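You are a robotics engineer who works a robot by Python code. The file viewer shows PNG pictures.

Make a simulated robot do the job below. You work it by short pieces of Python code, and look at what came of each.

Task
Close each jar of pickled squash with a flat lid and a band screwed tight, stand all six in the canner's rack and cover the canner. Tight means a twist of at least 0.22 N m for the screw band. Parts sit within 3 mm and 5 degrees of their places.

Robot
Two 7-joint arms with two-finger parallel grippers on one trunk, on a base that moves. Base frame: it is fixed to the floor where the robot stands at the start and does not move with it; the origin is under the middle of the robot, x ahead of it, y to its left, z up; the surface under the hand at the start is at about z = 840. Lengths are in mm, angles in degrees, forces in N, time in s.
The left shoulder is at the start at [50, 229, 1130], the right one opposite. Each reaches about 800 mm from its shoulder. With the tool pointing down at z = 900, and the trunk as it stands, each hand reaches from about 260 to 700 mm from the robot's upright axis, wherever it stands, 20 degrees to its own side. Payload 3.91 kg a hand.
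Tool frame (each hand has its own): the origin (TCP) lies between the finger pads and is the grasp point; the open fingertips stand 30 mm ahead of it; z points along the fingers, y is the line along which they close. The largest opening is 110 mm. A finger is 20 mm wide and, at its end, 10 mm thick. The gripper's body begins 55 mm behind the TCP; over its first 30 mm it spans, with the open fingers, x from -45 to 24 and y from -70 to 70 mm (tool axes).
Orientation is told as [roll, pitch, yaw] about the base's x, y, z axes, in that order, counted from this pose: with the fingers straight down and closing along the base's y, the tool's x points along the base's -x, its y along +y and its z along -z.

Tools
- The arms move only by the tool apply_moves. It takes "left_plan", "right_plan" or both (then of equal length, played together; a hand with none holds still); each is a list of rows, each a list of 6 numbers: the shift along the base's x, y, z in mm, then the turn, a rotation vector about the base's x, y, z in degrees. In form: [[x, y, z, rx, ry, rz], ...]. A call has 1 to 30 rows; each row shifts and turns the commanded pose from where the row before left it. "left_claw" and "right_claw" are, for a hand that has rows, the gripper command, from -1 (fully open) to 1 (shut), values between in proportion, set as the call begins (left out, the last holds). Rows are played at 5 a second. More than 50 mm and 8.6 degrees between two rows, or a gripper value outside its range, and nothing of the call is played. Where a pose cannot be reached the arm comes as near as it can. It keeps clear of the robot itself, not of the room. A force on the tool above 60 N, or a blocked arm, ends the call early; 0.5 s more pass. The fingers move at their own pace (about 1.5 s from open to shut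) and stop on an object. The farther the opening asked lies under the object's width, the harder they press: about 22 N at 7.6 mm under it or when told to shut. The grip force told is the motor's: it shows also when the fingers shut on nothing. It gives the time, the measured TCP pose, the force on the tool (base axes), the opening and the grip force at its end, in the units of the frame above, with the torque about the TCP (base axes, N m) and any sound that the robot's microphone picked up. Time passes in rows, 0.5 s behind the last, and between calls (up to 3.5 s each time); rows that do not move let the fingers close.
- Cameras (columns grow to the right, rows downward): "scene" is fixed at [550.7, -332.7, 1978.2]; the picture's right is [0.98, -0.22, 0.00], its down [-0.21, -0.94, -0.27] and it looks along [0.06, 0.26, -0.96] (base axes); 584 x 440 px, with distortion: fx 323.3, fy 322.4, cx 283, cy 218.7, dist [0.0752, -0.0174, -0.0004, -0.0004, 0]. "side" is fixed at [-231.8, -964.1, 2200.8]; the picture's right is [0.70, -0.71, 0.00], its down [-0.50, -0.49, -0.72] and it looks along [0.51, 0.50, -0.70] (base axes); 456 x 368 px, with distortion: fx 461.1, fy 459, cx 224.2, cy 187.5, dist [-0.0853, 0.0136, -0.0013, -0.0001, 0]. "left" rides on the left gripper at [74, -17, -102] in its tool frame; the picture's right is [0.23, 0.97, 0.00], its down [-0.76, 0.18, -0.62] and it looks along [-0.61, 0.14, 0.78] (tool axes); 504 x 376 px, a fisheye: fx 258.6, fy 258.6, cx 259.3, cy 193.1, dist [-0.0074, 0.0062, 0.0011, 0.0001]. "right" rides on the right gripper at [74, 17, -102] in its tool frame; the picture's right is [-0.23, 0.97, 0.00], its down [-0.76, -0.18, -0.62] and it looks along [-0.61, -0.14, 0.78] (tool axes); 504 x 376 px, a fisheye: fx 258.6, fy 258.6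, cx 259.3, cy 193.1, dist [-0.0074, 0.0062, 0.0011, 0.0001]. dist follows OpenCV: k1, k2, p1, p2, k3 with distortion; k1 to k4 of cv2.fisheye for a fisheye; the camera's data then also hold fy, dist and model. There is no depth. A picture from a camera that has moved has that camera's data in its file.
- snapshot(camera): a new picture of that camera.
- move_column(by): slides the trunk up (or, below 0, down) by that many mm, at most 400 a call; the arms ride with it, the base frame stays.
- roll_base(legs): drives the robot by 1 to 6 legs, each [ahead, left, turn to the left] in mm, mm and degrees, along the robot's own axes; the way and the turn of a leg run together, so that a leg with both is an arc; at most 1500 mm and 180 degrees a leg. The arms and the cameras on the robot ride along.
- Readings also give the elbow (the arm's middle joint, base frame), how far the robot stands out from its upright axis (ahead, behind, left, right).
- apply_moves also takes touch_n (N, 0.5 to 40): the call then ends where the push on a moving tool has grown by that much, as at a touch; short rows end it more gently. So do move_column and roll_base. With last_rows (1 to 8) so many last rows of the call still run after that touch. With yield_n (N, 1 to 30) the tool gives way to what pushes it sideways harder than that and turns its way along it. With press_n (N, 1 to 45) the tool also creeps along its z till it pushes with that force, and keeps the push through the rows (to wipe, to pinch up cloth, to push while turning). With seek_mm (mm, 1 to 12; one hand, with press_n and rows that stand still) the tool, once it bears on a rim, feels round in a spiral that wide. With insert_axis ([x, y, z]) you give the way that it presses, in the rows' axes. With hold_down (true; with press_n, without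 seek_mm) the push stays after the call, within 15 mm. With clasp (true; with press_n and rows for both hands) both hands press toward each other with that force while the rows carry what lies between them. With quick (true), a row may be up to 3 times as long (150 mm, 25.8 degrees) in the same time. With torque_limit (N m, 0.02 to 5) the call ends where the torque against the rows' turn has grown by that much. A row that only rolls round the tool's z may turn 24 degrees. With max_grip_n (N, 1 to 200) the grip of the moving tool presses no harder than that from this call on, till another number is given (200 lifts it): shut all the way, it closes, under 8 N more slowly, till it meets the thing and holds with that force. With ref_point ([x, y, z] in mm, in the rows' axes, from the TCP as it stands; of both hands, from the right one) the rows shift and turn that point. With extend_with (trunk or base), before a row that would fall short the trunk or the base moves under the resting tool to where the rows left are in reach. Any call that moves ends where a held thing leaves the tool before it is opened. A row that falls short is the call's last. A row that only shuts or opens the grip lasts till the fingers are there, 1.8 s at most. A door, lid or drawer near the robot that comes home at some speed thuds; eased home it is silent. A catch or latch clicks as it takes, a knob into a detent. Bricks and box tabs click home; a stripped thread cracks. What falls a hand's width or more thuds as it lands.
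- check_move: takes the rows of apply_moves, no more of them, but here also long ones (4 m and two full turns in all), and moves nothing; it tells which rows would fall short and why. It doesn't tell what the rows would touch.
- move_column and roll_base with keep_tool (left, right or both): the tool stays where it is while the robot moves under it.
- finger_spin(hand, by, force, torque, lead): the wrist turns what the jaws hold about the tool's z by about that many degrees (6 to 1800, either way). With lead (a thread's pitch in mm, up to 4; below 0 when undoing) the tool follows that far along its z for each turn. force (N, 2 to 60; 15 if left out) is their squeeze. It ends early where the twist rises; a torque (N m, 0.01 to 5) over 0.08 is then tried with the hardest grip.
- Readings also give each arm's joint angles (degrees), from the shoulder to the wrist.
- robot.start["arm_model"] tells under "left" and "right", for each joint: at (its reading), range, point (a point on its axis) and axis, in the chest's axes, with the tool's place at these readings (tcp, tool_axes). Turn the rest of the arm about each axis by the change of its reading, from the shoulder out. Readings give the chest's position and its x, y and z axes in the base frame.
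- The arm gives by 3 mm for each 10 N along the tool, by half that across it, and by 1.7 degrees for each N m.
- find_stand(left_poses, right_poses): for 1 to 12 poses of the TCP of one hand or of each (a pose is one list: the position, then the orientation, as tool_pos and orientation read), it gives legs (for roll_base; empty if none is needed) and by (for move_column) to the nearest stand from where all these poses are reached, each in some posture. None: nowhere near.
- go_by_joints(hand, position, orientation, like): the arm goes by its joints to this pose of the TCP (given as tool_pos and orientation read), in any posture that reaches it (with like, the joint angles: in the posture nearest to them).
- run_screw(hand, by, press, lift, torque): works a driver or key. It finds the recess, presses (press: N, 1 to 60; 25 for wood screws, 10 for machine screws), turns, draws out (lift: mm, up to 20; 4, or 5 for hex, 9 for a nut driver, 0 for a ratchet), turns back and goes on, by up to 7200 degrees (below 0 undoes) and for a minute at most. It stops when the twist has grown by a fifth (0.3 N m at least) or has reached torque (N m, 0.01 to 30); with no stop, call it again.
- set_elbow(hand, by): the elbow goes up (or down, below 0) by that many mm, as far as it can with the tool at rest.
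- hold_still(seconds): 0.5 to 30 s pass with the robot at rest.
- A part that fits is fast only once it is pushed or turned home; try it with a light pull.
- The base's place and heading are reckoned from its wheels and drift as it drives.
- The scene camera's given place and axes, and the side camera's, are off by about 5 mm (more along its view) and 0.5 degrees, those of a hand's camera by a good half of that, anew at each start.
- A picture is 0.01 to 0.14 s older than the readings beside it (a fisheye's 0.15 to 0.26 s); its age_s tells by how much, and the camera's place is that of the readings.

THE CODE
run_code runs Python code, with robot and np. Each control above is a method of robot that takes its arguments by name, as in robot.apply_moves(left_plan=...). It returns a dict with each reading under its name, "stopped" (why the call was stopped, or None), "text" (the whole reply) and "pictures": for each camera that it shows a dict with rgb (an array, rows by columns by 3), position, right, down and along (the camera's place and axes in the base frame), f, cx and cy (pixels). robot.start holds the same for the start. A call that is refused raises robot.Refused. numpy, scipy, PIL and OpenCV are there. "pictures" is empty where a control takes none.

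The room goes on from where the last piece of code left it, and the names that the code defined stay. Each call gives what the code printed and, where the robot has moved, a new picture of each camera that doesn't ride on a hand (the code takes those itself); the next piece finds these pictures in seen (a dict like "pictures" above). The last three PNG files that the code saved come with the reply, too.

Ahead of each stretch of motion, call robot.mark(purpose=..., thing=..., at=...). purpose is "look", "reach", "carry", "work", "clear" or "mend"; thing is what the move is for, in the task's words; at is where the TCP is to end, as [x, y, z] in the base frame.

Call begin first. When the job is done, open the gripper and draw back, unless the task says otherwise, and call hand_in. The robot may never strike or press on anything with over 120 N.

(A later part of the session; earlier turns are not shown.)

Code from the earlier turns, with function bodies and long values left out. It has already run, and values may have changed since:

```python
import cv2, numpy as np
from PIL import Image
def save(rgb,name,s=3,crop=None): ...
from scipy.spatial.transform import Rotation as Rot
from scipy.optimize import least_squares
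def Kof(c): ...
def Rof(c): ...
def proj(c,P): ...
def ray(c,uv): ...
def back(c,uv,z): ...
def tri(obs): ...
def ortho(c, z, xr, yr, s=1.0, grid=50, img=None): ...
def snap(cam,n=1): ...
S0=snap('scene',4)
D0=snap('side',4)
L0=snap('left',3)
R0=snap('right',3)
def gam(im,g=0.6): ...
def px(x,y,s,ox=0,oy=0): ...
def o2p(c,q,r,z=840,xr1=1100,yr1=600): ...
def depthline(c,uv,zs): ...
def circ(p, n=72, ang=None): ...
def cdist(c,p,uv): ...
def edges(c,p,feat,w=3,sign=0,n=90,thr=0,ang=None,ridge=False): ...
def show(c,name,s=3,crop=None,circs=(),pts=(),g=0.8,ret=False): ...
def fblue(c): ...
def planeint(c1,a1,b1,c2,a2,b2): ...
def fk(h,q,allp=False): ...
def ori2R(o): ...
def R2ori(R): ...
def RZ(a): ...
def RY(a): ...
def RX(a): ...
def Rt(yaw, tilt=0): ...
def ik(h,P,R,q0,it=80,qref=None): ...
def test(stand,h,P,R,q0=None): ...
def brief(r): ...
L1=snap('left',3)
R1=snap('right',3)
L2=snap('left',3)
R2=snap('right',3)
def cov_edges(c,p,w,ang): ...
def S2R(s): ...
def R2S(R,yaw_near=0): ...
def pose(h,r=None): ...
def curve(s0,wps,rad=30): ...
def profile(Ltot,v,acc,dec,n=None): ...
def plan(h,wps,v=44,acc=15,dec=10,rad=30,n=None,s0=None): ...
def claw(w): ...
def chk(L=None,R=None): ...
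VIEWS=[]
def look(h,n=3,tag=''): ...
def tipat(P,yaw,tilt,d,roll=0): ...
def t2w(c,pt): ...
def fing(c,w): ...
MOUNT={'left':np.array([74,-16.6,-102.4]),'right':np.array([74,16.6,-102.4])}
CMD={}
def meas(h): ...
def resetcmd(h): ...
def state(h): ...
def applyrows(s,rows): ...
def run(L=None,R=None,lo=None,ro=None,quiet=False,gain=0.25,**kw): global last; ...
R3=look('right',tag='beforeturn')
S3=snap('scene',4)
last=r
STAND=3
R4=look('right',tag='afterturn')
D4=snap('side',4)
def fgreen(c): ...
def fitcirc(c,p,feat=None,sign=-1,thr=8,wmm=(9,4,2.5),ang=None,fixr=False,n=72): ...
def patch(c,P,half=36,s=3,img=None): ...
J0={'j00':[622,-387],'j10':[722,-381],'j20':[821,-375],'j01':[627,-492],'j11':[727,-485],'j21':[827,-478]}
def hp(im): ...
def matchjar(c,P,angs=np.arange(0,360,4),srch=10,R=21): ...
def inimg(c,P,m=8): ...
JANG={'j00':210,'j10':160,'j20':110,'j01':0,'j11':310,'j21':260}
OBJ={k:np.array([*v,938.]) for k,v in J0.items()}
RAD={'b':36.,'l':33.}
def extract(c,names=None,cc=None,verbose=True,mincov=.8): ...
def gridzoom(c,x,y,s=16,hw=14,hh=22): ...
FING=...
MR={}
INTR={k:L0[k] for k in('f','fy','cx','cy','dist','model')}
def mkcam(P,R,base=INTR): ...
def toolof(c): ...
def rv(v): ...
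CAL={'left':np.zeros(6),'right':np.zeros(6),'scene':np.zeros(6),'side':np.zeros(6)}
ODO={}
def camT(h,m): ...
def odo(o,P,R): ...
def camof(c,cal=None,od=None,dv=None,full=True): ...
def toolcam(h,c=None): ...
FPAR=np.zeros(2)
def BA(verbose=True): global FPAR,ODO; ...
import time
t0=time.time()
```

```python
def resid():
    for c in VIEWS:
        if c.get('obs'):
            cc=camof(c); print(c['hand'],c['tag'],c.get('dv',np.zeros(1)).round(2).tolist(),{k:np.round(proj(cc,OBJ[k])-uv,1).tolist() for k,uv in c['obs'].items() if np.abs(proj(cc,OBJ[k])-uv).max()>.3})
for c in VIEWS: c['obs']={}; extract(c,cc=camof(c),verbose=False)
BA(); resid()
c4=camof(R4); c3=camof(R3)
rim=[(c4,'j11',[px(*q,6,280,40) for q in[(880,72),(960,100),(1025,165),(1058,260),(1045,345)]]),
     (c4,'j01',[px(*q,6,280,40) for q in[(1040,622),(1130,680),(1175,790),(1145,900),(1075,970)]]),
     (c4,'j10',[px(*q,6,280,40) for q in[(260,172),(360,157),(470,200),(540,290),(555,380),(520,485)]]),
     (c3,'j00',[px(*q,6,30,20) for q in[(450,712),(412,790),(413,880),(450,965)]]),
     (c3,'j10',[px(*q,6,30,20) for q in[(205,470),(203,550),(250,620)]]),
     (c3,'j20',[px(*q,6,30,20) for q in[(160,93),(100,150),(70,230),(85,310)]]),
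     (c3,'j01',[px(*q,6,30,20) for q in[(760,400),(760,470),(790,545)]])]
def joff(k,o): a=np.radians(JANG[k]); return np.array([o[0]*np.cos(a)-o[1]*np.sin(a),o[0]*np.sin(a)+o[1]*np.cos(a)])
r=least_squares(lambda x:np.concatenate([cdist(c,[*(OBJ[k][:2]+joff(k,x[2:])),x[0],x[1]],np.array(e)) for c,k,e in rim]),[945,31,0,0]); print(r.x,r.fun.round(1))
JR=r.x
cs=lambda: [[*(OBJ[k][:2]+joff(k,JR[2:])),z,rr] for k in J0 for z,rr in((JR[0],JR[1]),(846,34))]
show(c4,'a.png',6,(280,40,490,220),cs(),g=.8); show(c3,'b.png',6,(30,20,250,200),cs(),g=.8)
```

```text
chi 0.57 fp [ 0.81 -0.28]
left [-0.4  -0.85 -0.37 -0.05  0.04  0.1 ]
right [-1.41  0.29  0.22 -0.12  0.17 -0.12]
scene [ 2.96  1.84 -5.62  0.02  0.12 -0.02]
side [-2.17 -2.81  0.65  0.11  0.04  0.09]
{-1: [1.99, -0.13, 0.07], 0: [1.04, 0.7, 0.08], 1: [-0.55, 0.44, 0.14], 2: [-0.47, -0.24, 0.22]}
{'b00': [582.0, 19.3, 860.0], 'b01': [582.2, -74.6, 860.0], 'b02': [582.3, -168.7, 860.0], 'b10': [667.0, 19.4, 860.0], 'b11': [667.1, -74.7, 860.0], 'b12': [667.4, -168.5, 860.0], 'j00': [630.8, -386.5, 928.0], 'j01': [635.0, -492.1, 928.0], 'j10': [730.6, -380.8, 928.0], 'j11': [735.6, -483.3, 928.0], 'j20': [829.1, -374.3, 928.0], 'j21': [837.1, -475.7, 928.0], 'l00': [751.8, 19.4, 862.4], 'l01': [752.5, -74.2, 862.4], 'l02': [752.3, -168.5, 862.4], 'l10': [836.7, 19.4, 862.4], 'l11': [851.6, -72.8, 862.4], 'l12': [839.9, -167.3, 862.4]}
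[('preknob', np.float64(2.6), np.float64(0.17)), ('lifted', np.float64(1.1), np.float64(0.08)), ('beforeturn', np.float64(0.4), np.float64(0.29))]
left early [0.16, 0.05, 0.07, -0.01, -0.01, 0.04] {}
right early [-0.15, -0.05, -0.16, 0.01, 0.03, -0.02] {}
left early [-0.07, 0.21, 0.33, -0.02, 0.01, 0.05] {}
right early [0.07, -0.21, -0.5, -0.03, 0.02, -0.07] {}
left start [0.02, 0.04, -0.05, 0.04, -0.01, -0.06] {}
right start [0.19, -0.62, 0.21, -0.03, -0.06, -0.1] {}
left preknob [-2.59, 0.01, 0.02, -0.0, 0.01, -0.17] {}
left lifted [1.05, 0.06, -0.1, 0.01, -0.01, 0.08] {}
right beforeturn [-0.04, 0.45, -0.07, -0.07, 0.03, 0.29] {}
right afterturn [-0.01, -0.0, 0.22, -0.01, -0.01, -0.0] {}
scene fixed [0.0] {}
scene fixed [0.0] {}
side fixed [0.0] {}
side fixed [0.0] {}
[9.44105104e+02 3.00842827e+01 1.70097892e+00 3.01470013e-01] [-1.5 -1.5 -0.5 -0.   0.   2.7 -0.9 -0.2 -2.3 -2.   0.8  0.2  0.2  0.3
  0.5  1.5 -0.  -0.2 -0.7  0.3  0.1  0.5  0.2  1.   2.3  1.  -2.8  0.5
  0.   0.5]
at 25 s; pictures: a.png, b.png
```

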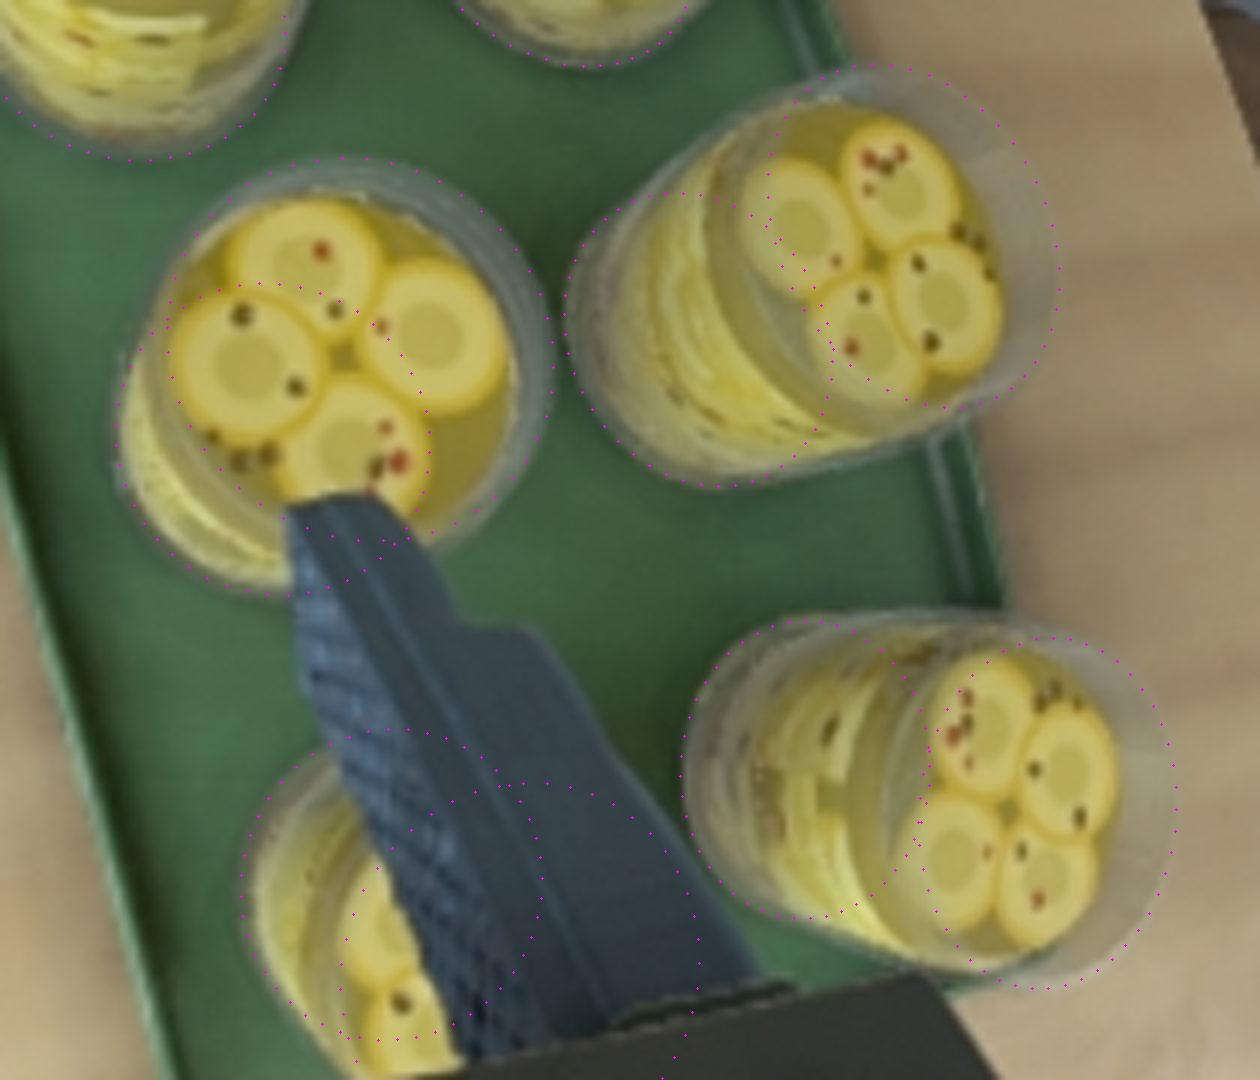

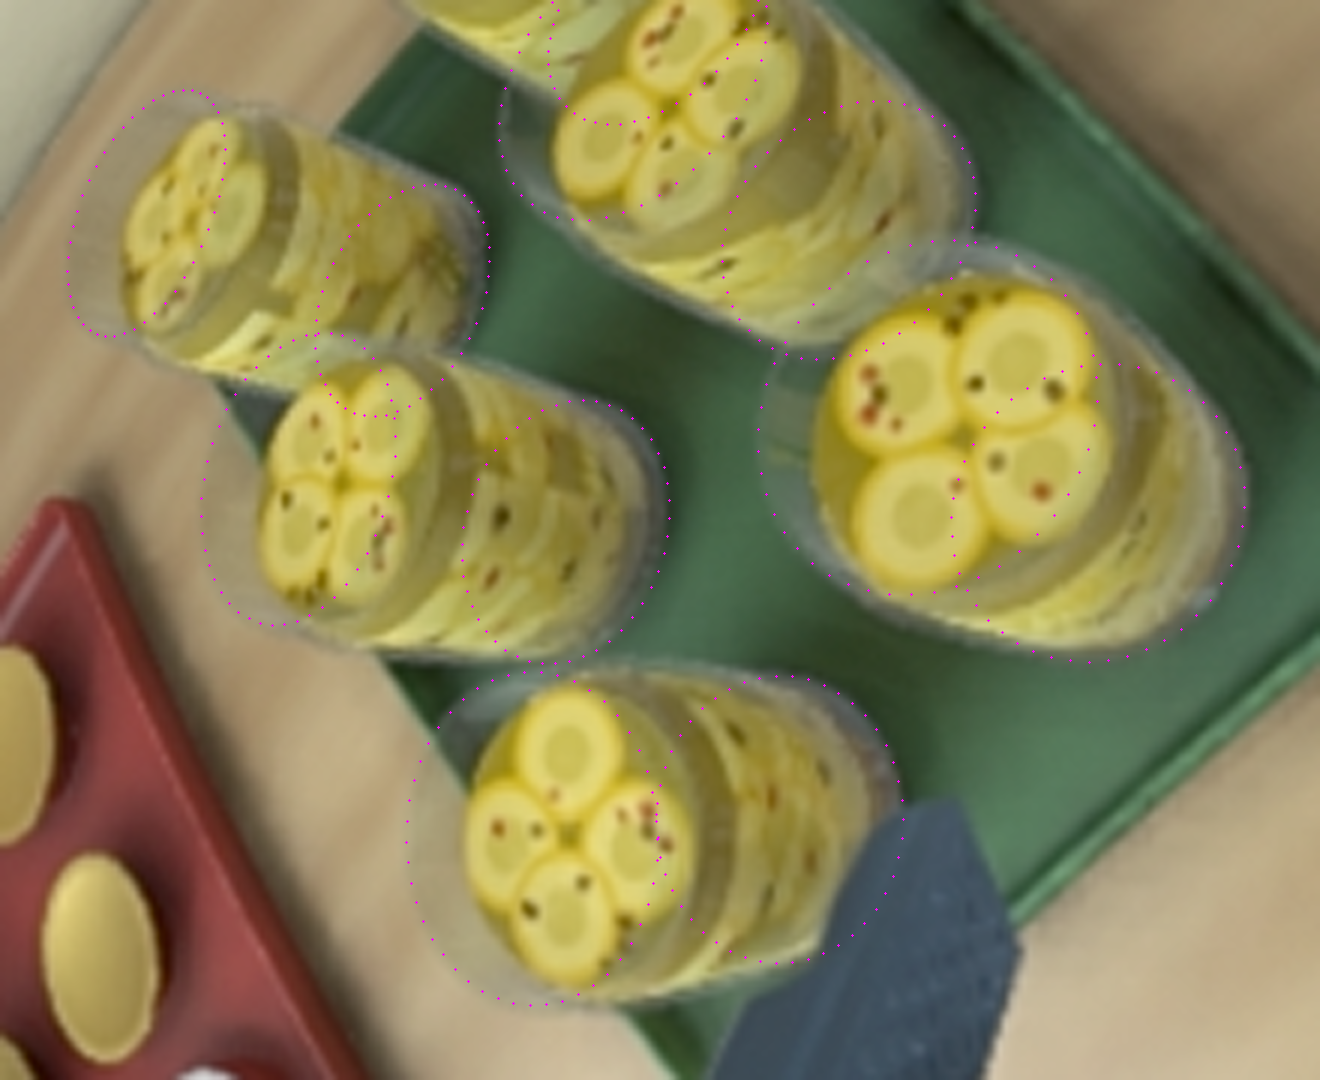

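```python
import inspect
_ls=least_squares
def least_squares_ba(f,x0,**k): return _ls(f,x0,method='lm',max_nfev=8*len(x0))
def BA2(verbose=True):
    global least_squares
    least_squares=least_squares_ba
    try: BA(verbose)
    finally: least_squares=_ls
t0=time.time(); BA2(); print(time.time()-t0); resid()
acc=[]
for c in (R3,R4):
    cc=camof(c)
    for k in c['obs']:
        if k[0]=='j':
            m=matchjar(cc,OBJ[k],angs=[JANG[k]],srch=5)
            if m['score']>.9:
                im=patch(cc,m['p'],38,6); c0=im.shape[0]//2
                acc.append(cv2.warpAffine(im,cv2.getRotationMatrix2D((c0,c0),-float(m['ang']),1),im.shape[:2])); print(k,m['ang'],round(m['score'],3))
ims=acc+[np.mean(acc,0).astype(np.uint8)]
while len(ims)%3: ims.append(ims[-1])
Image.fromarray(np.vstack([np.hstack(ims[i:i+3]) for i in range(0,len(ims),3)])).save('a.png')
```

```text
chi 0.54 fp [ 0.73 -0.34]
left [-0.41 -0.85 -0.16 -0.02  0.09  0.07]
right [-1.53  0.28  0.41 -0.12  0.17 -0.13]
scene [ 2.92  1.96 -5.31  0.02  0.14 -0.03]
side [-2.6  -3.07  1.07  0.11  0.05  0.08]
{-1: [1.61, -0.24, 0.06], 0: [0.43, 0.58, 0.12], 1: [-1.06, 0.38, 0.17], 2: [-1.24, -0.69, 0.28]}
{'b00': [581.9, 19.6, 859.5], 'b01': [582.1, -74.4, 859.5], 'b02': [582.2, -168.5, 859.5], 'b10': [666.9, 19.8, 859.5], 'b11': [667.1, -74.4, 859.5], 'b12': [667.4, -168.4, 859.5], 'j00': [630.7, -386.5, 927.6], 'j01': [634.9, -492.1, 927.6], 'j10': [730.6, -380.8, 927.6], 'j11': [735.6, -483.4, 927.6], 'j20': [829.1, -374.3, 927.6], 'j21': [837.2, -475.8, 927.6], 'l00': [751.9, 19.7, 861.9], 'l01': [752.6, -74.0, 861.9], 'l02': [752.4, -168.4, 861.9], 'l10': [836.8, 19.7, 861.9], 'l11': [851.7, -72.6, 861.9], 'l12': [840.0, -167.1, 861.9]}
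[('preknob', np.float64(1.6), np.float64(0.2)), ('lifted', np.float64(1.3), np.float64(0.14)), ('beforeturn', np.float64(0.4), np.float64(0.2))]
3.8818843364715576
left early [0.16, 0.07, 0.08, -0.02, -0.01, 0.05] {}
right early [-0.16, -0.07, -0.18, 0.01, 0.03, -0.03] {}
left early [-0.07, 0.22, 0.36, -0.03, 0.01, 0.07] {}
right early [0.07, -0.22, -0.48, -0.02, 0.02, -0.08] {}
left start [0.09, 0.08, -0.03, 0.04, -0.02, -0.07] {}
right start [0.23, -0.55, 0.17, -0.02, -0.07, -0.13] {}
left preknob [-1.63, -0.01, 0.01, -0.0, 0.02, -0.2] {}
left lifted [1.31, 0.06, -0.08, 0.01, -0.03, 0.14] {}
right beforeturn [-0.01, 0.42, -0.03, -0.07, 0.04, 0.2] {}
right afterturn [0.0, -0.0, 0.2, -0.01, -0.01, -0.01] {}
scene fixed [0.0] {}
scene fixed [0.0] {}
side fixed [0.0] {}
side fixed [0.0] {}
j00 210.0 0.937
j10 160.0 0.939
j01 0.0 0.966
j11 310.0 0.946
j10 161.0 0.949
j01 1.0 0.955
j11 311.0 0.961
at 25 s; pictures: a.png
```

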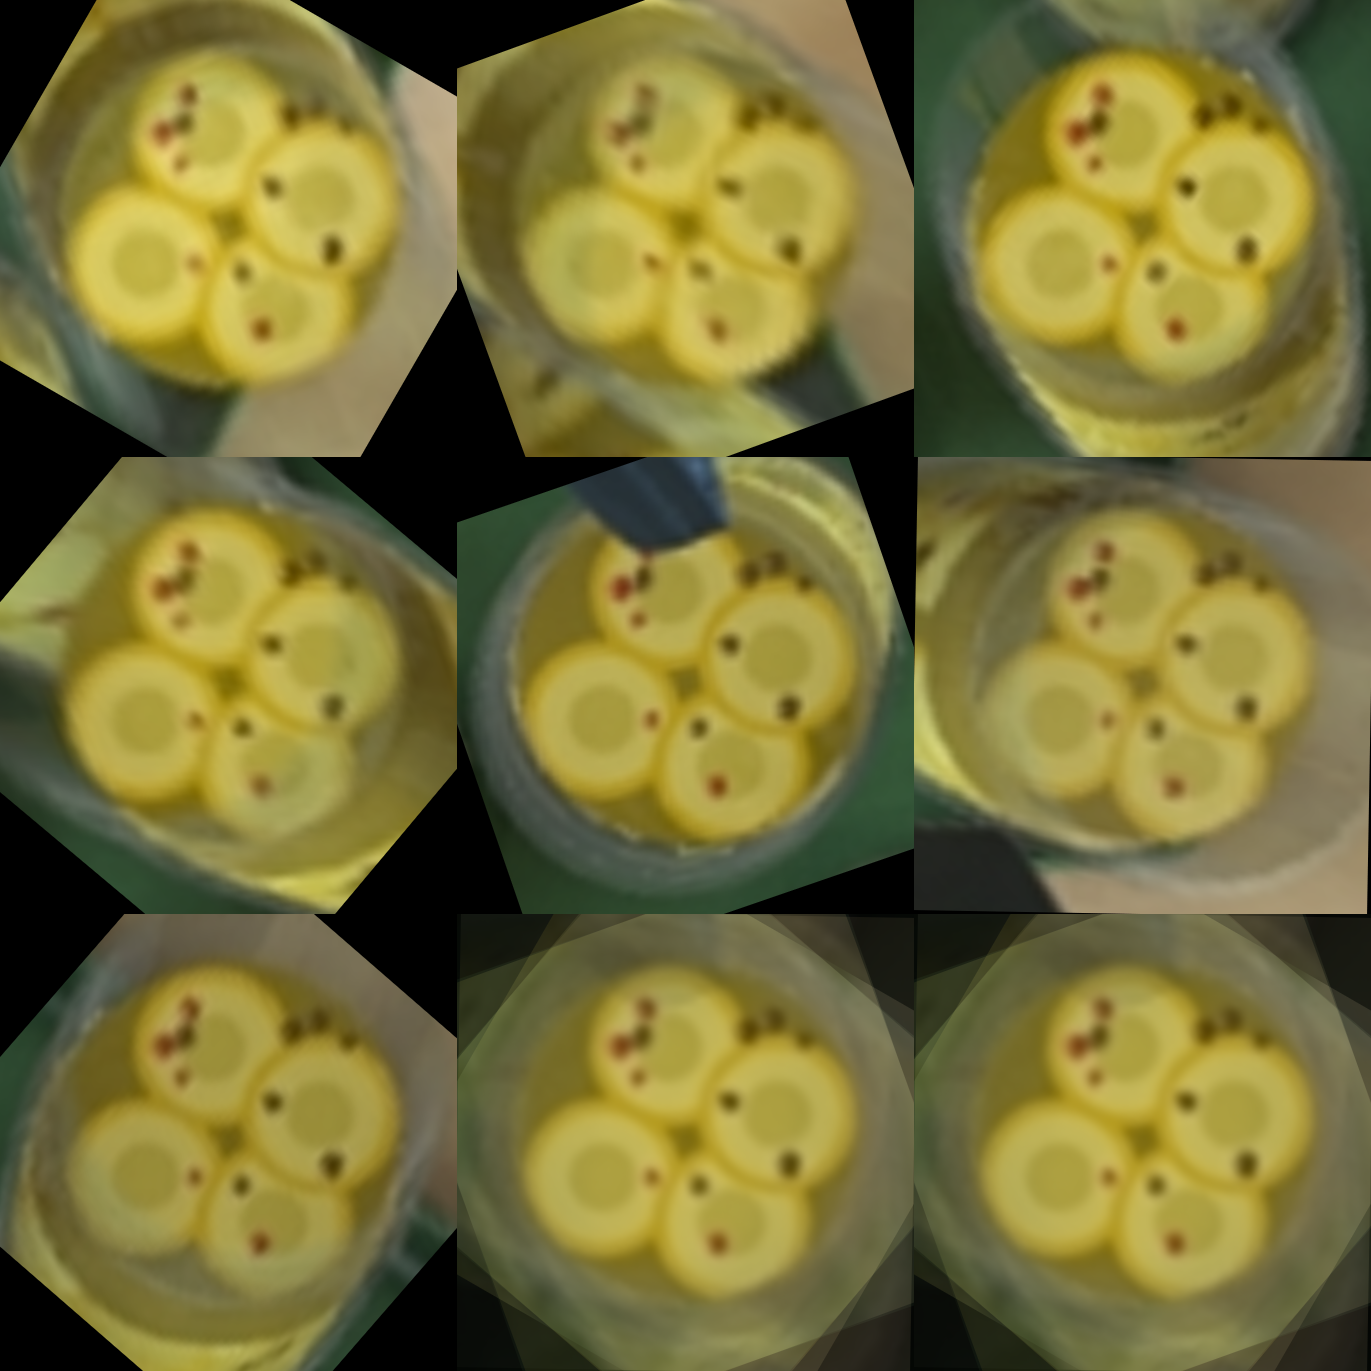

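```python
JOFF=np.array([1.6,-0.3])
def jaxis(k): return OBJ[k][:2]+joff(k,JOFF)
def look(h,n=3,tag='',ex=None):
    c=snap(h,n); c['tool']=pose(h); c['cmd']=state(h); c['stand']=STAND; c['hand']=h; c['tag']=tag; c['open']=last[h+'_opening']; VIEWS.append(c)
    if ex is not None: extract(c,ex,cc=camof(c))
    return c
LEFT_LIDS=['l00','l01','l02','l10','l11','l12']; BANDS=[k for k in OBJ if k[0]=='b']; OPENJ=list(J0)
TL=36; GD=23.5
g=tipat(OBJ['l02']+[0,0,-.5],8,TL,GD); pre=tipat(OBJ['l02'],8,TL,GD+55)
rows,S=plan('right',[pre],v=36,acc=12,dec=9); chk(R=rows)
robot.mark(purpose='reach',thing="flat lid",at=g[:3].tolist())
run(R=rows,ro=76)
c=look('right',tag='prelid1',ex=LEFT_LIDS+BANDS+OPENJ); BA2()
show(camof(c),'a.png',2.5,circs=[[*OBJ[k],31.7] for k in LEFT_LIDS])
```

```text
8 rows: every row is in reach
t=28.1 right s=[706.9, -174.1, 925.7, 7.8, 35.8, -0.4] dev=[0.2, 0.7, 0.3, -0.2, -0.2, -0.4] F=[0.3, -0.5, 0.5] T=[0.01, 0.0, 0.01] open=75.9 g=0.1 q=[-62.5, 144.7, 33.5, 103.8, -124.0, 37.5, 93.3] el=[475.2, -381.7, 1273.4]
  >> None ["right joints allow a turn about the tool's z of: [80.0, -270.0]"]
right 3 prelid1 [] {'l00': np.float64(32.1), 'l01': np.float64(32.1), 'l02': np.float64(32.1), 'l10': np.float64(32.1), 'l11': np.float64(32.1), 'b10': np.float64(35.1)}
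chi 0.54 fp [ 0.73 -0.4 ]
left [-0.35 -0.88 -0.27 -0.02  0.1   0.08]
right [-1.54  0.27  0.4  -0.12  0.18 -0.13]
scene [ 2.73  1.92 -5.28  0.    0.15 -0.04]
side [-2.49 -3.03  0.99  0.1   0.06  0.08]
{-1: [1.44, -0.25, 0.09], 0: [0.37, 0.67, 0.16], 1: [-1.17, 0.46, 0.21], 2: [-1.31, -0.62, 0.32]}
{'b00': [581.7, 20.1, 859.7], 'b01': [582.0, -74.0, 859.7], 'b02': [582.2, -168.1, 859.7], 'b10': [666.8, 20.3, 859.7], 'b11': [667.0, -73.9, 859.7], 'b12': [667.4, -167.9, 859.7], 'j00': [630.9, -386.0, 927.7], 'j01': [635.1, -491.6, 927.7], 'j10': [730.7, -380.3, 927.7], 'j11': [735.8, -482.8, 927.7], 'j20': [829.3, -373.7, 927.7], 'j21': [837.4, -475.1, 927.7], 'l00': [751.7, 20.3, 862.2], 'l01': [752.5, -73.4, 862.2], 'l02': [752.4, -167.9, 862.2], 'l10': [836.7, 20.3, 862.2], 'l11': [851.7, -71.9, 862.2], 'l12': [840.0, -166.5, 862.2]}
[('preknob', np.float64(1.6), np.float64(0.2)), ('lifted', np.float64(1.3), np.float64(0.14)), ('beforeturn', np.float64(0.4), np.float64(0.2))]
at 28 s; pictures: scene, side, a.png
```

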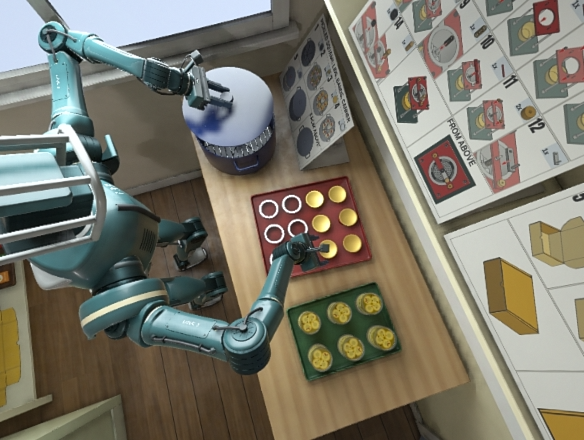

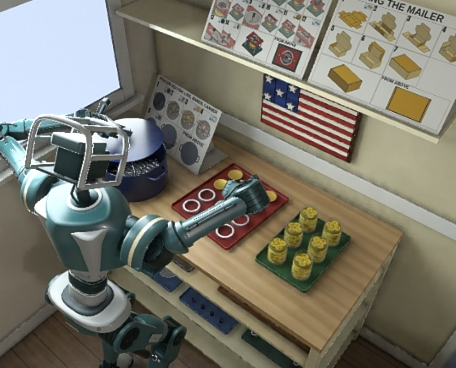

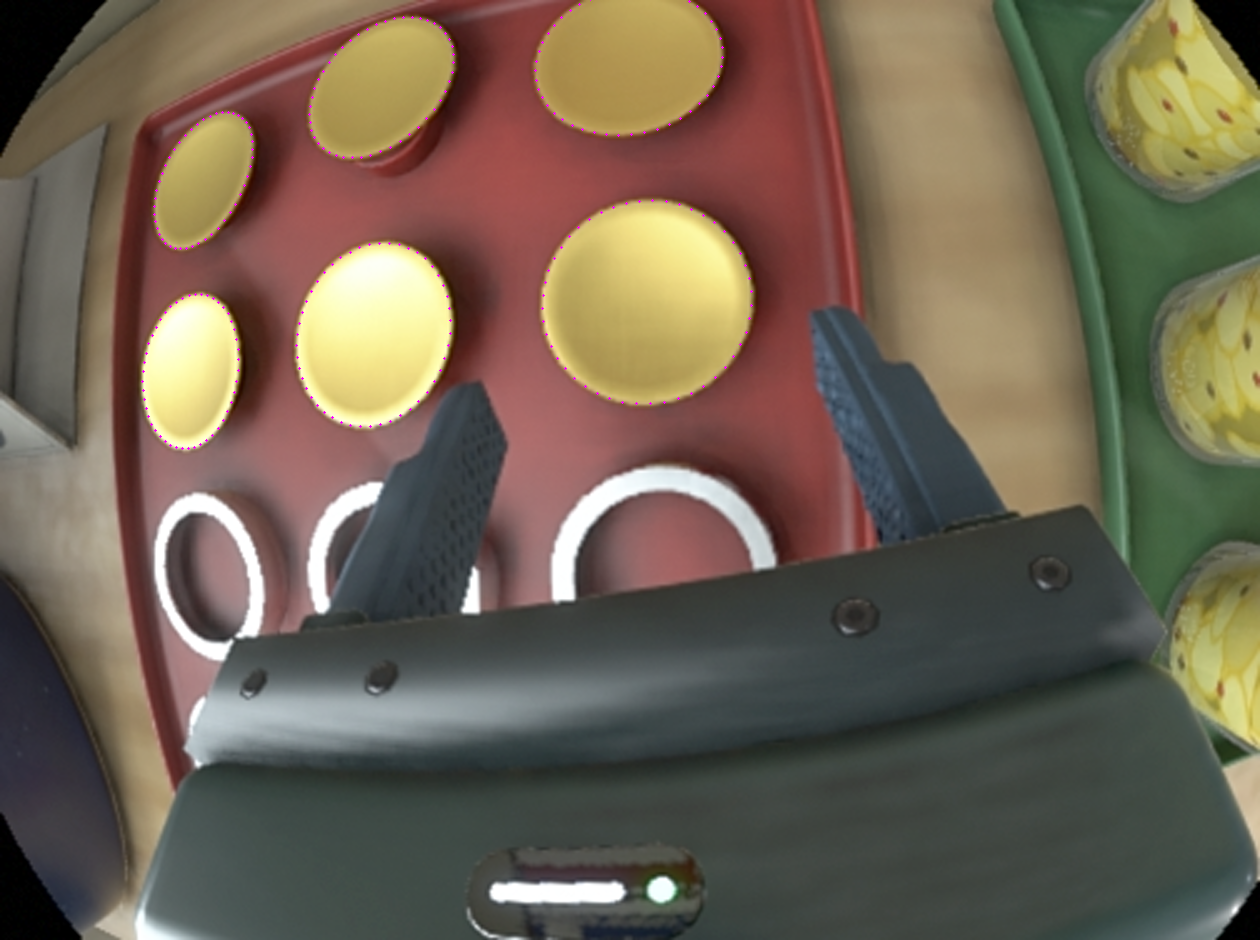

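```python
g=tipat(OBJ['l02']+[0,0,-.3],8,TL,GD)
rows,S=plan('right',[g],v=22,acc=10,dec=5)
for tgt in (tipat(OBJ['l10'],24,38,GD),tipat([837,-475,960],-15,TL,GD),tipat([631,-386,960],-10,TL,GD)):
    chk(R=plan('right',[g,g+[0,0,120,0,0,0],tgt],v=60,acc=60,dec=60)[0])
run(R=rows)
run(R=[[0]*6],ro=0,max_grip_n=8)
c=look('right',tag='lid1grip',ex=['l01','l00','l11','l12','l10']); show(c,'a.png',2.5)
```

```text
7 rows: right hand would fall short: row 1, 4, 5, 6, 7 (row 1: joint 1, 2 at its end (1 is at the shoulder); short by 11.0 mm and 0.0 degrees; another posture of the arm reaches the last pose; with extend_with the robot looks for a place from which the rows are in reach)
8 rows: right hand would fall short: row 1 (row 1: joint 1, 2 at its end (1 is at the shoulder); short by 9.0 mm and 0.0 degrees; another posture of the arm reaches the last pose; with extend_with the robot looks for a place from which the rows are in reach)
7 rows: right hand would fall short: row 1 (row 1: joint 1, 2 at its end (1 is at the shoulder); short by 10.0 mm and 0.0 degrees; another posture of the arm reaches the last pose; with extend_with the robot looks for a place from which the rows are in reach)
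t=29.1 right s=[721.0, -173.1, 903.1, 7.9, 36.0, 0.5] dev=[-17.8, -3.3, 22.2, -0.1, 0.0, 0.5] F=[-0.7, 1.4, -1.0] T=[0.02, 0.04, 0.02] open=75.9 g=0.1 q=[-66.8, 146.5, 33.0, 98.7, -126.1, 34.0, 94.6] el=[482.4, -368.2, 1260.1]
  >> None ['right hand out of reach, approached as far as the arm can: row 3 (row 3: joint 1, 2 at its end (1 is at the shoulder); short by 15.0 mm and 0.0 degrees)', "right joints allow a turn about the tool's z of: [70.0, -260.0]"]
t=34.2 right s=[721.5, -172.6, 903.0, 8.1, 36.1, -0.1] dev=[-17.3, -2.8, 22.1, 0.1, 0.1, -0.1] F=[0.1, 0.5, 0.6] T=[0.0, 0.05, 0.01] open=0.0 g=12.4 q=[-66.9, 146.8, 33.2, 98.6, -126.0, 34.4, 94.5] el=[484.5, -368.6, 1261.3]
  >> None ["right joints allow a turn about the tool's z of: [70.0, -260.0]"]
right 3 lid1grip [] {'l01': np.float64(30.5), 'l00': np.float64(30.6), 'l10': np.float64(30.6)}
at 34 s; pictures: scene, side, a.png
```

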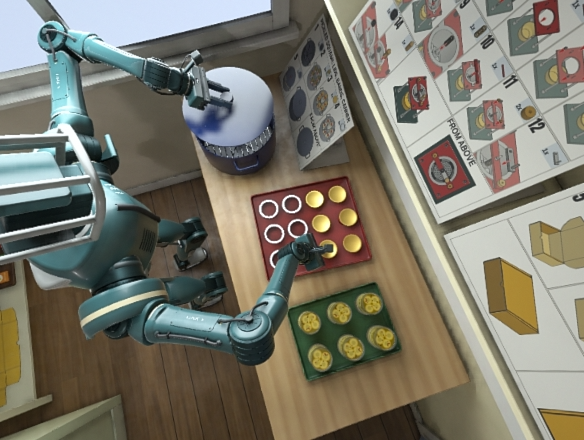

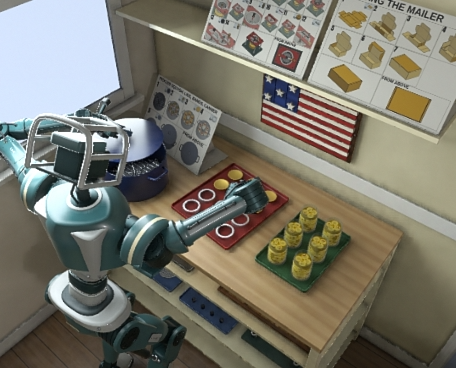

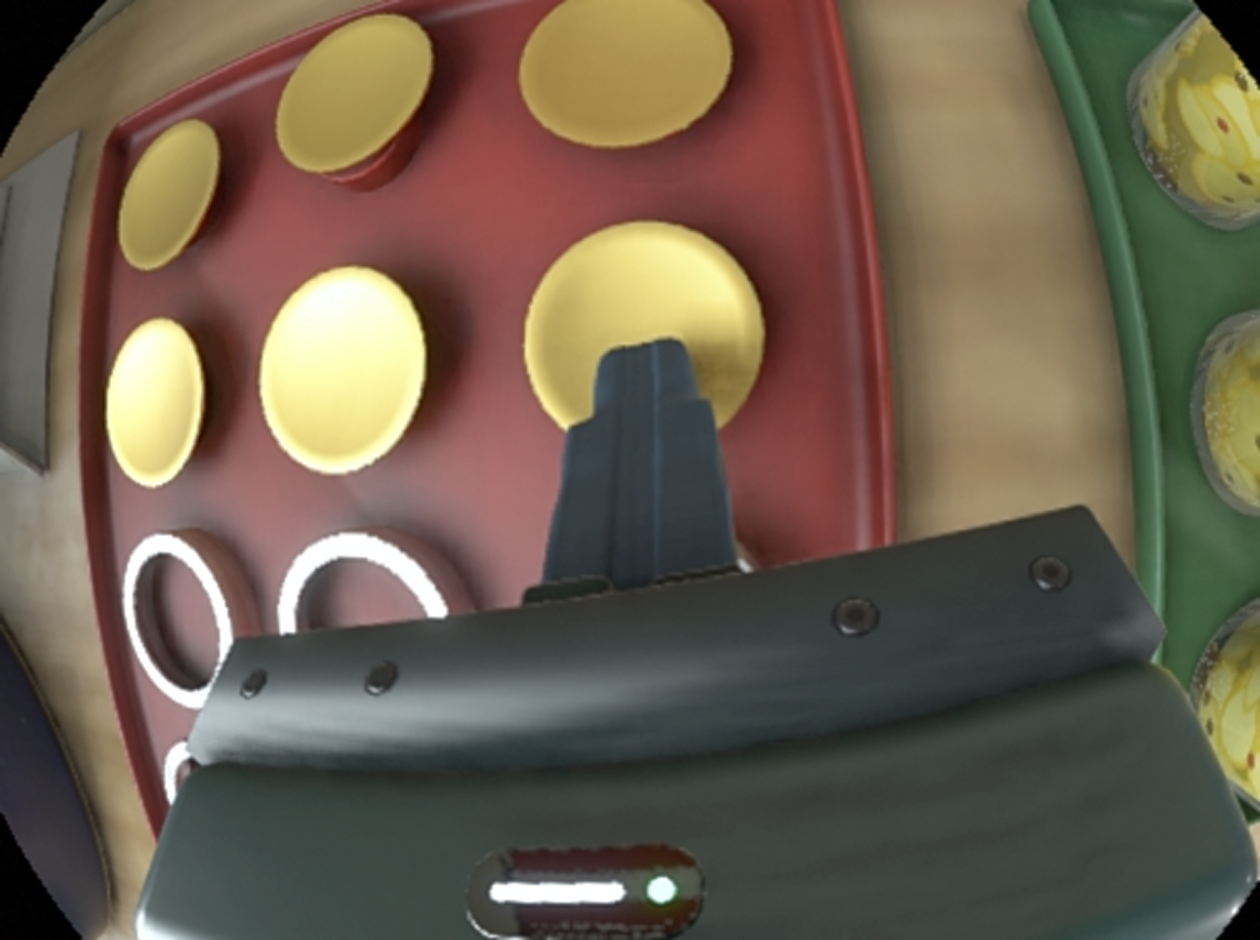

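```python
VIEWS[-1]['obs']={}
resetcmd('right')
def chest():
    return np.array(last['chest position'],float),np.array(last['chest axes'],float).T
def fkw(h,q):
    Pc,Rc=chest(); p,T,pts,axs=fk(h,q,True); return Pc+Rc@p,Rc@T,Pc+pts@Rc.T
def ikw(h,s,q0):
    Pc,Rc=chest(); return ik(h,Rc.T@(s[:3]-Pc),Rc.T@S2R(s),q0)
qnow=np.array(last['right_joint angles']); print(fkw('right',qnow)[0])
for sA,sB in [([640,-200,1030,8,36,0],[660,-185,1030,8,36,0]),([560,-260,1040,8,36,0],[620,-200,1030,8,36,0])]:
    qa,e,a=ikw('right',np.array(sA,float),qnow)
    for q0 in ([75,30,-95,104,-125,55,70],[30,20,-30,110,-150,70,60]):
        qb,e2,a2=ikw('right',np.array(sB,float),q0); print(qa.round(),qb.round(),round(e),round(e2))
        for t in np.linspace(0,1,7):
            P,T,pts=fkw('right',qa+(qb-qa)*t); print('   ',P.round(),T[:,2].round(2),pts[3].round())
```

```text
[ 722.220354   -172.11528777  902.60726834]
[ -42.  131.   35.  123. -113.   50.   82.] [  95.   59.  -94.  118. -120.   74.   68.] 0 0
    [ 640. -200. 1030.] [ 0.58  0.08 -0.81] [ 403. -454. 1316.]
    [ 653. -334. 1065.] [ 0.65 -0.11 -0.76] [ 329. -512. 1309.]
    [ 637. -406. 1053.] [ 0.62 -0.15 -0.77] [ 281. -551. 1259.]
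    [ 631. -400. 1015.] [ 0.58 -0.06 -0.81] [ 277. -564. 1194.]
    [ 641. -334.  992.] [ 0.55  0.07 -0.83] [ 316. -552. 1146.]
    [ 653. -249.  999.] [ 0.54  0.14 -0.83] [ 377. -520. 1141.]
    [ 660. -185. 1030.] [ 0.58  0.08 -0.81] [ 431. -477. 1186.]
[ -42.  131.   35.  123. -113.   50.   82.] [  95.   59.  -93.  118. -120.   74.   67.] 0 0
    [ 640. -200. 1030.] [ 0.58  0.08 -0.81] [ 403. -454. 1316.]
    [ 653. -334. 1065.] [ 0.65 -0.11 -0.76] [ 329. -512. 1309.]
    [ 637. -406. 1053.] [ 0.62 -0.15 -0.77] [ 281. -551. 1259.]
    [ 631. -400. 1016.] [ 0.58 -0.07 -0.81] [ 277. -564. 1194.]
    [ 641. -335.  992.] [ 0.55  0.06 -0.83] [ 316. -552. 1146.]
    [ 653. -249.  999.] [ 0.54  0.14 -0.83] [ 377. -520. 1141.]
    [ 660. -185. 1030.] [ 0.58  0.08 -0.81] [ 431. -477. 1185.]
[ -17.  113.   15.  140. -115.   57.   75.] [  94.   65.  -92.  127. -121.   76.   70.] 0 0
    [ 560. -260. 1040.] [ 0.58  0.08 -0.81] [ 317. -530. 1284.]
    [ 571. -306. 1041.] [ 0.6   0.03 -0.8 ] [ 284. -553. 1249.]
    [ 577. -319. 1029.] [ 0.6   0.05 -0.8 ] [ 276. -563. 1205.]
    [ 586. -302. 1016.] [ 0.58  0.11 -0.81] [ 293. -561. 1166.]
    [ 597. -266. 1010.] [ 0.56  0.15 -0.82] [ 328. -547. 1145.]
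    [ 608. -226. 1015.] [ 0.55  0.15 -0.82] [ 371. -525. 1150.]
    [ 620. -200. 1030.] [ 0.58  0.08 -0.81] [ 408. -498. 1182.]
[ -17.  113.   15.  140. -115.   57.   75.] [  94.   65.  -92.  127. -121.   77.   70.] 0 0
    [ 560. -260. 1040.] [ 0.58  0.08 -0.81] [ 317. -530. 1284.]
    [ 571. -306. 1041.] [ 0.6   0.03 -0.8 ] [ 285. -553. 1249.]
    [ 577. -319. 1030.] [ 0.6   0.05 -0.8 ] [ 276. -563. 1205.]
    [ 586. -302. 1016.] [ 0.58  0.1  -0.81] [ 293. -561. 1166.]
    [ 597. -266. 1010.] [ 0.56  0.15 -0.82] [ 328. -547. 1145.]
    [ 608. -227. 1015.] [ 0.55  0.15 -0.82] [ 371. -525. 1149.]
    [ 620. -200. 1030.] [ 0.58  0.08 -0.81] [ 408. -498. 1181.]
at 34 s; pictures: none, as the robot has not moved
```

```python
def ok(L=None,R=None):
    a={}; n=max(len(L or []),len(R or []))
    if L is not None: a['left_plan']=list(L)+[[0]*6]*(n-len(L))
    if R is not None: a['right_plan']=list(R)+[[0]*6]*(n-len(R))
    t=robot.check_move(**a)['text']
    if 'every row is in reach' not in t: raise RuntimeError(t)
def go(L=None,R=None,**kw):
    ok(L,R); return run(L=L,R=R,**kw)
robot.mark(purpose='mend',thing="flat lid",at=[620,-200,1030])
rows,S=plan('right',[[660,-195,1010,8,36,0],[560,-260,1040,8,36,0]],v=40,acc=15,dec=15,rad=80)
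go(R=rows,ro=76)
o=R2ori(Rt(8,36)).tolist()
r=robot.go_by_joints(hand='right',position=[620,-200,1030],orientation=o,like=[94,65,-92,127,-121,76,70]); last=r; brief(r)
CMD['right']=(meas('right')+np.array([620,-200,1030,8,36,0]))/2
c=look('right',tag='swap',ex=LEFT_LIDS+BANDS+OPENJ); BA2()
g=tipat(OBJ['l02']+[0,0,-.3],8,TL,GD)
for tgt in (tipat(OBJ['l10'],24,38,GD),tipat([837,-475,945],-15,TL,GD),tipat([631,-386,945],-10,TL,GD)):
    chk(R=plan('right',[g,g+[0,0,120,0,0,0],tgt],v=60,acc=60,dec=60,rad=1)[0])
```

```text
t=36.2 right s=[558.3, -259.4, 1041.3, 7.8, 36.1, 0.3] dev=[-1.7, 0.6, 1.3, -0.2, 0.1, 0.3] F=[0.1, -0.1, -0.4] T=[0.0, -0.01, -0.01] open=75.9 g=0.1 q=[-18.1, 110.0, 18.0, 140.1, -114.0, 59.3, 73.1] el=[314.1, -533.1, 1268.2]
  >> None ["right joints allow a turn about the tool's z of: [100.0, -270.0]"]
t=40.2 stopped=None
 left: p=[506.1, 322.6, 1119.0] o=[0.2, 49.6, 179.6] F=[-0.4, 0.3, -4.0] T=[-0.02, 0.1, -0.04] open=39.2 g=21.9 q=[124.3, 79.0, -111.0, 130.0, -110.7, 57.9, 46.6] el=[116.8, 493.2, 1206.8]
 right: p=[619.8, -200.7, 1030.2] o=[-0.3, 36.1, -172.1] F=[1.0, 0.1, -0.9] T=[0.0, -0.01, -0.02] open=75.9 g=0.0 q=[92.1, 65.1, -89.4, 127.0, -121.0, 76.9, 69.1] el=[404.9, -501.6, 1175.3]
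 base=[107.4, -51.4, 11.7] chest=[109.2, -48.4, 1169.6]
right 3 swap ['j00', 'j10'] {'l00': np.float64(32.2), 'l01': np.float64(32.1), 'l02': np.float64(32.2), 'l10': np.float64(32.3), 'l11': np.float64(32.2), 'b00': np.float64(35.1), 'b02': np.float64(35.1), 'b10': np.float64(35.1), 'b11': np.float64(35.1), 'b12': np.float64(35.0)}
chi 0.62 fp [ 0.7  -0.52]
left [-0.26 -0.86 -0.43 -0.01  0.12  0.06]
right [-1.67  0.27  0.47 -0.11  0.18 -0.17]
scene [ 2.47  1.6  -5.45 -0.03  0.17 -0.05]
side [-2.02 -2.79  0.6   0.1   0.06  0.06]
{-1: [1.53, -0.49, 0.16], 0: [0.46, 0.53, 0.25], 1: [-1.11, 0.21, 0.31], 2: [-1.24, -0.96, 0.42]}
{'b00': [581.9, 20.6, 859.9], 'b01': [582.3, -73.4, 859.9], 'b02': [582.6, -167.5, 859.9], 'b10': [666.9, 20.9, 859.9], 'b11': [667.3, -73.2, 859.9], 'b12': [667.8, -167.1, 859.9], 'j00': [631.4, -385.4, 928.1], 'j01': [635.8, -490.9, 928.1], 'j10': [731.3, -379.5, 928.1], 'j11': [736.4, -481.9, 928.1], 'j20': [829.8, -372.8, 928.1], 'j21': [838.0, -474.1, 928.1], 'l00': [751.8, 21.1, 862.3], 'l01': [752.7, -72.6, 862.3], 'l02': [752.7, -167.0, 862.3], 'l10': [836.8, 21.3, 862.3], 'l11': [851.9, -70.9, 862.3], 'l12': [840.3, -165.7, 862.3]}
[('preknob', np.float64(1.6), np.float64(0.2)), ('lifted', np.float64(1.3), np.float64(0.14)), ('beforeturn', np.float64(0.5), np.float64(0.22)), ('swap', np.float64(1.2), np.float64(0.23))]
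10 rows: every row is in reach
11 rows: every row is in reach
10 rows: every row is in reach
at 40 s; pictures: scene, side
```

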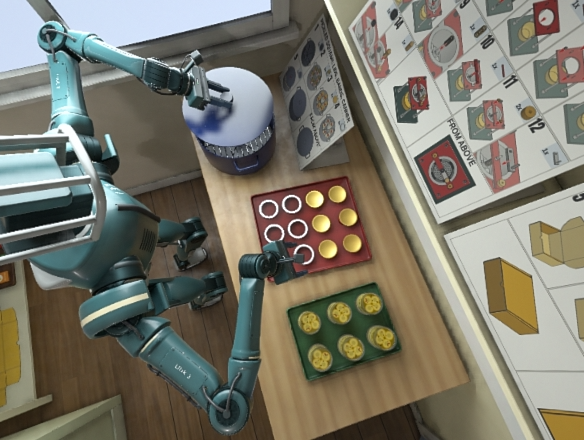

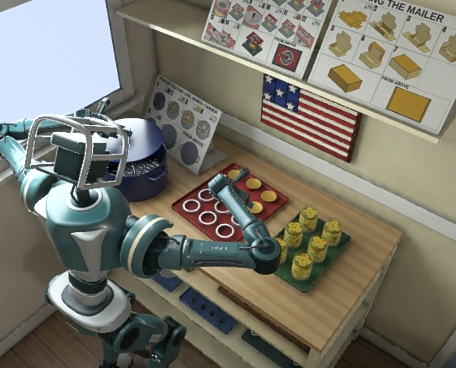

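```python
src=inspect.getsource(BA) if False else None
def BA2(verbose=True,sp=.7,sr=.12):
    global ODO,FPAR
    V=[c for c in VIEWS if c.get('obs')]; names=sorted({k for c in V for k in c['obs']})
    stands=sorted({c['stand'] for c in V}-{STAND}); HV=[c for c in V if c['stand']>=0]
    types=sorted({k[0] for k in names})
    def unpack(x):
        cal={h:x[6*i:6*i+6] for i,h in enumerate(('left','right','scene','side'))}; i=24
        fp=x[i:i+2]; i+=2
        od={s:x[i+3*j:i+3*j+3] for j,s in enumerate(stands)}; i+=3*len(stands)
        dv={id(c):x[i+6*j:i+6*j+6] for j,c in enumerate(HV)}; i+=6*len(HV)
        zz={t:x[i+j] for j,t in enumerate(types)}; i+=len(types)
        ob={k:np.r_[x[i+2*j:i+2*j+2],zz[k[0]]] for j,k in enumerate(names)}
        return cal,fp,od,dv,ob
    def f(x):
        cal,fp,od,dv,ob=unpack(x); res=[]
        for c in V:
            cc=camof(c,cal,od,dv.get(id(c)),False); ks=list(c['obs'])
            e=((proj(cc,np.array([ob[k] for k in ks]))-np.array([c['obs'][k] for k in ks]))/.2).ravel()
            res.append(e/(1+(e/4)**2)**.25)
        for h in('left','right'):
            t,M=camT(h,cal[h]); cc=mkcam(t,M)
            res.append(((proj(cc,np.array([[xx,s*(w/2+fp[0]),30+fp[1]] for w,s,xx,uv in FING[h]]))-np.array([q[3] for q in FING[h]]))/.6).ravel())
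            res.append(cal[h]/[2,2,2,.25,.25,.25])
        res+= [cal['scene']/[5,5,7,.4,.4,.4],cal['side']/[6,6,6,.4,.4,.4],fp/[.7,.5]]
        res+= [o/[6,6,.6] for o in od.values()]+[d/[sp,sp,sp,sr,sr,sr] for d in dv.values()]
        return np.concatenate(res)
    x0=np.r_[np.concatenate([CAL[h] for h in('left','right','scene','side')]),FPAR,np.concatenate([ODO.get(s,np.zeros(3)) for s in stands]),np.concatenate([c.get('dv',np.zeros(6)) for c in HV]),[OBJ[[k for k in names if k[0]==t][0]][2] for t in types],np.concatenate([OBJ[k][:2] for k in names])]
    x=x0.copy()
    for it in range(3):
        f0=f(x); J=np.array([(f(x+1e-3*np.eye(1,len(x),i)[0])-f0)/1e-3 for i in range(len(x))]).T
        dx=-np.linalg.lstsq(J,f0,rcond=None)[0]; x=x+dx
        if np.abs(dx).max()<.5: break
    cal,FPAR,ODO,dv,ob=unpack(x); CAL.update(cal); OBJ.update(ob)
    for c in HV: c['dv']=dv[id(c)]
    if verbose:
        print('chi',np.sqrt(np.mean(f(x)**2)).round(2),'fp',FPAR.round(2),{h:CAL[h].round(2).tolist() for h in('left','right')})
        print({k:v.round(1).tolist() for k,v in ob.items()}); print('last dv',HV[-1]['dv'].round(2))
BA2()
g=tipat(OBJ['l02']+[0,0,-.3],8,TL,GD)
robot.mark(purpose='reach',thing="flat lid",at=g[:3].tolist())
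rows,S=plan('right',[tipat(OBJ['l02'],8,TL,GD+45),g],v=36,acc=14,dec=6,rad=40)
go(R=rows)
c=look('right',tag='lid1at',ex=['l01','l00','l11','l12','l10']); BA2()
def lidintool(c,s,z=None,r=31.9):
    # circle of the lid seen by the hand camera, in level axes about the TCP; radius known
    cc=toolcam(c['hand'],c); R=S2R(np.r_[0,0,0,0,s[4],s[5]]); cw=mkcam(R@cc['position'],Rof(cc)@R.T); cw['rgb']=c['rgb']
    p=np.r_[R@[0,0,GD],r]; 
    for w in (10,5,2.5):
        e=edges(cw,p,fgreen(cw),w,-1,n=90,thr=8)
        q=_ls(lambda x:cdist(cw,[*x,r],e),p[:3],loss='cauchy',f_scale=.3); p[:3]=q.x
    inl=np.abs(q.fun)<.6
    return p,R.T@p[:3],inl.sum(),q.fun[inl].std(),cw,e[inl]
p,pt,n,sd_,cw,e=lidintool(c,state('right')); print(p.round(1),pt.round(1),n,sd_)
show(cw,'a.png',2.5,circs=[p],pts=e)
```

```text
chi 0.47 fp [ 0.89 -0.32] {'left': [-0.14, -0.9, -0.69, -0.04, 0.07, 0.09], 'right': [-1.33, 0.36, 0.06, -0.11, 0.18, -0.13]}
{'b00': [581.9, 20.3, 860.4], 'b01': [582.4, -73.7, 860.4], 'b02': [582.7, -167.7, 860.4], 'b10': [666.9, 20.6, 860.4], 'b11': [667.3, -73.4, 860.4], 'b12': [667.8, -167.4, 860.4], 'j00': [631.5, -385.5, 928.6], 'j01': [636.0, -491.0, 928.6], 'j10': [731.4, -379.6, 928.6], 'j11': [736.5, -482.0, 928.6], 'j20': [829.9, -372.8, 928.6], 'j21': [838.1, -474.2, 928.6], 'l00': [751.8, 20.8, 862.8], 'l01': [752.7, -72.8, 862.8], 'l02': [752.7, -167.1, 862.8], 'l10': [836.7, 21.0, 862.8], 'l11': [851.8, -71.1, 862.8], 'l12': [840.3, -165.7, 862.8]}
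last dv [-0.7  -1.46 -1.36  0.08  0.08 -0.25]
t=42.5 right s=[738.9, -169.2, 881.9, 8.2, 35.9, -0.2] dev=[-0.1, -0.1, 0.4, 0.2, -0.1, -0.2] F=[0.3, 0.4, -1.2] T=[0.04, 0.02, 0.02] open=75.9 g=0.2 q=[77.8, 46.2, -97.0, 92.3, -133.3, 55.6, 66.2] el=[467.1, -422.7, 1118.4]
  >> None ["right joints allow a turn about the tool's z of: [150.0, -260.0]"]
right 3 lid1at [] {'l01': np.float64(32.0), 'l00': np.float64(32.0), 'l11': np.float64(31.9), 'l10': np.float64(32.0)}
chi 0.47 fp [ 0.89 -0.32] {'left': [-0.14, -0.91, -0.71, -0.04, 0.07, 0.1], 'right': [-1.3, 0.34, 0.06, -0.11, 0.18, -0.12]}
{'b00': [581.7, 20.3, 860.5], 'b01': [582.2, -73.6, 860.5], 'b02': [582.5, -167.6, 860.5], 'b10': [666.7, 20.7, 860.5], 'b11': [667.1, -73.4, 860.5], 'b12': [667.6, -167.3, 860.5], 'j00': [631.3, -385.4, 928.6], 'j01': [635.8, -490.9, 928.6], 'j10': [731.1, -379.5, 928.6], 'j11': [736.3, -481.9, 928.6], 'j20': [829.7, -372.7, 928.6], 'j21': [837.9, -474.1, 928.6], 'l00': [751.5, 20.9, 862.9], 'l01': [752.4, -72.8, 862.9], 'l02': [752.4, -167.1, 862.9], 'l10': [836.5, 21.0, 862.9], 'l11': [851.4, -71.1, 862.9], 'l12': [840.0, -165.7, 862.9]}
last dv [ 0.54 -0.22 -0.06 -0.05 -0.04  0.05]
[ 13.    0.8 -19.5  31.9] [-0.9 -0.8 23.4] 89 0.11265113291458692
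at 42 s; pictures: scene, side, a.png
```

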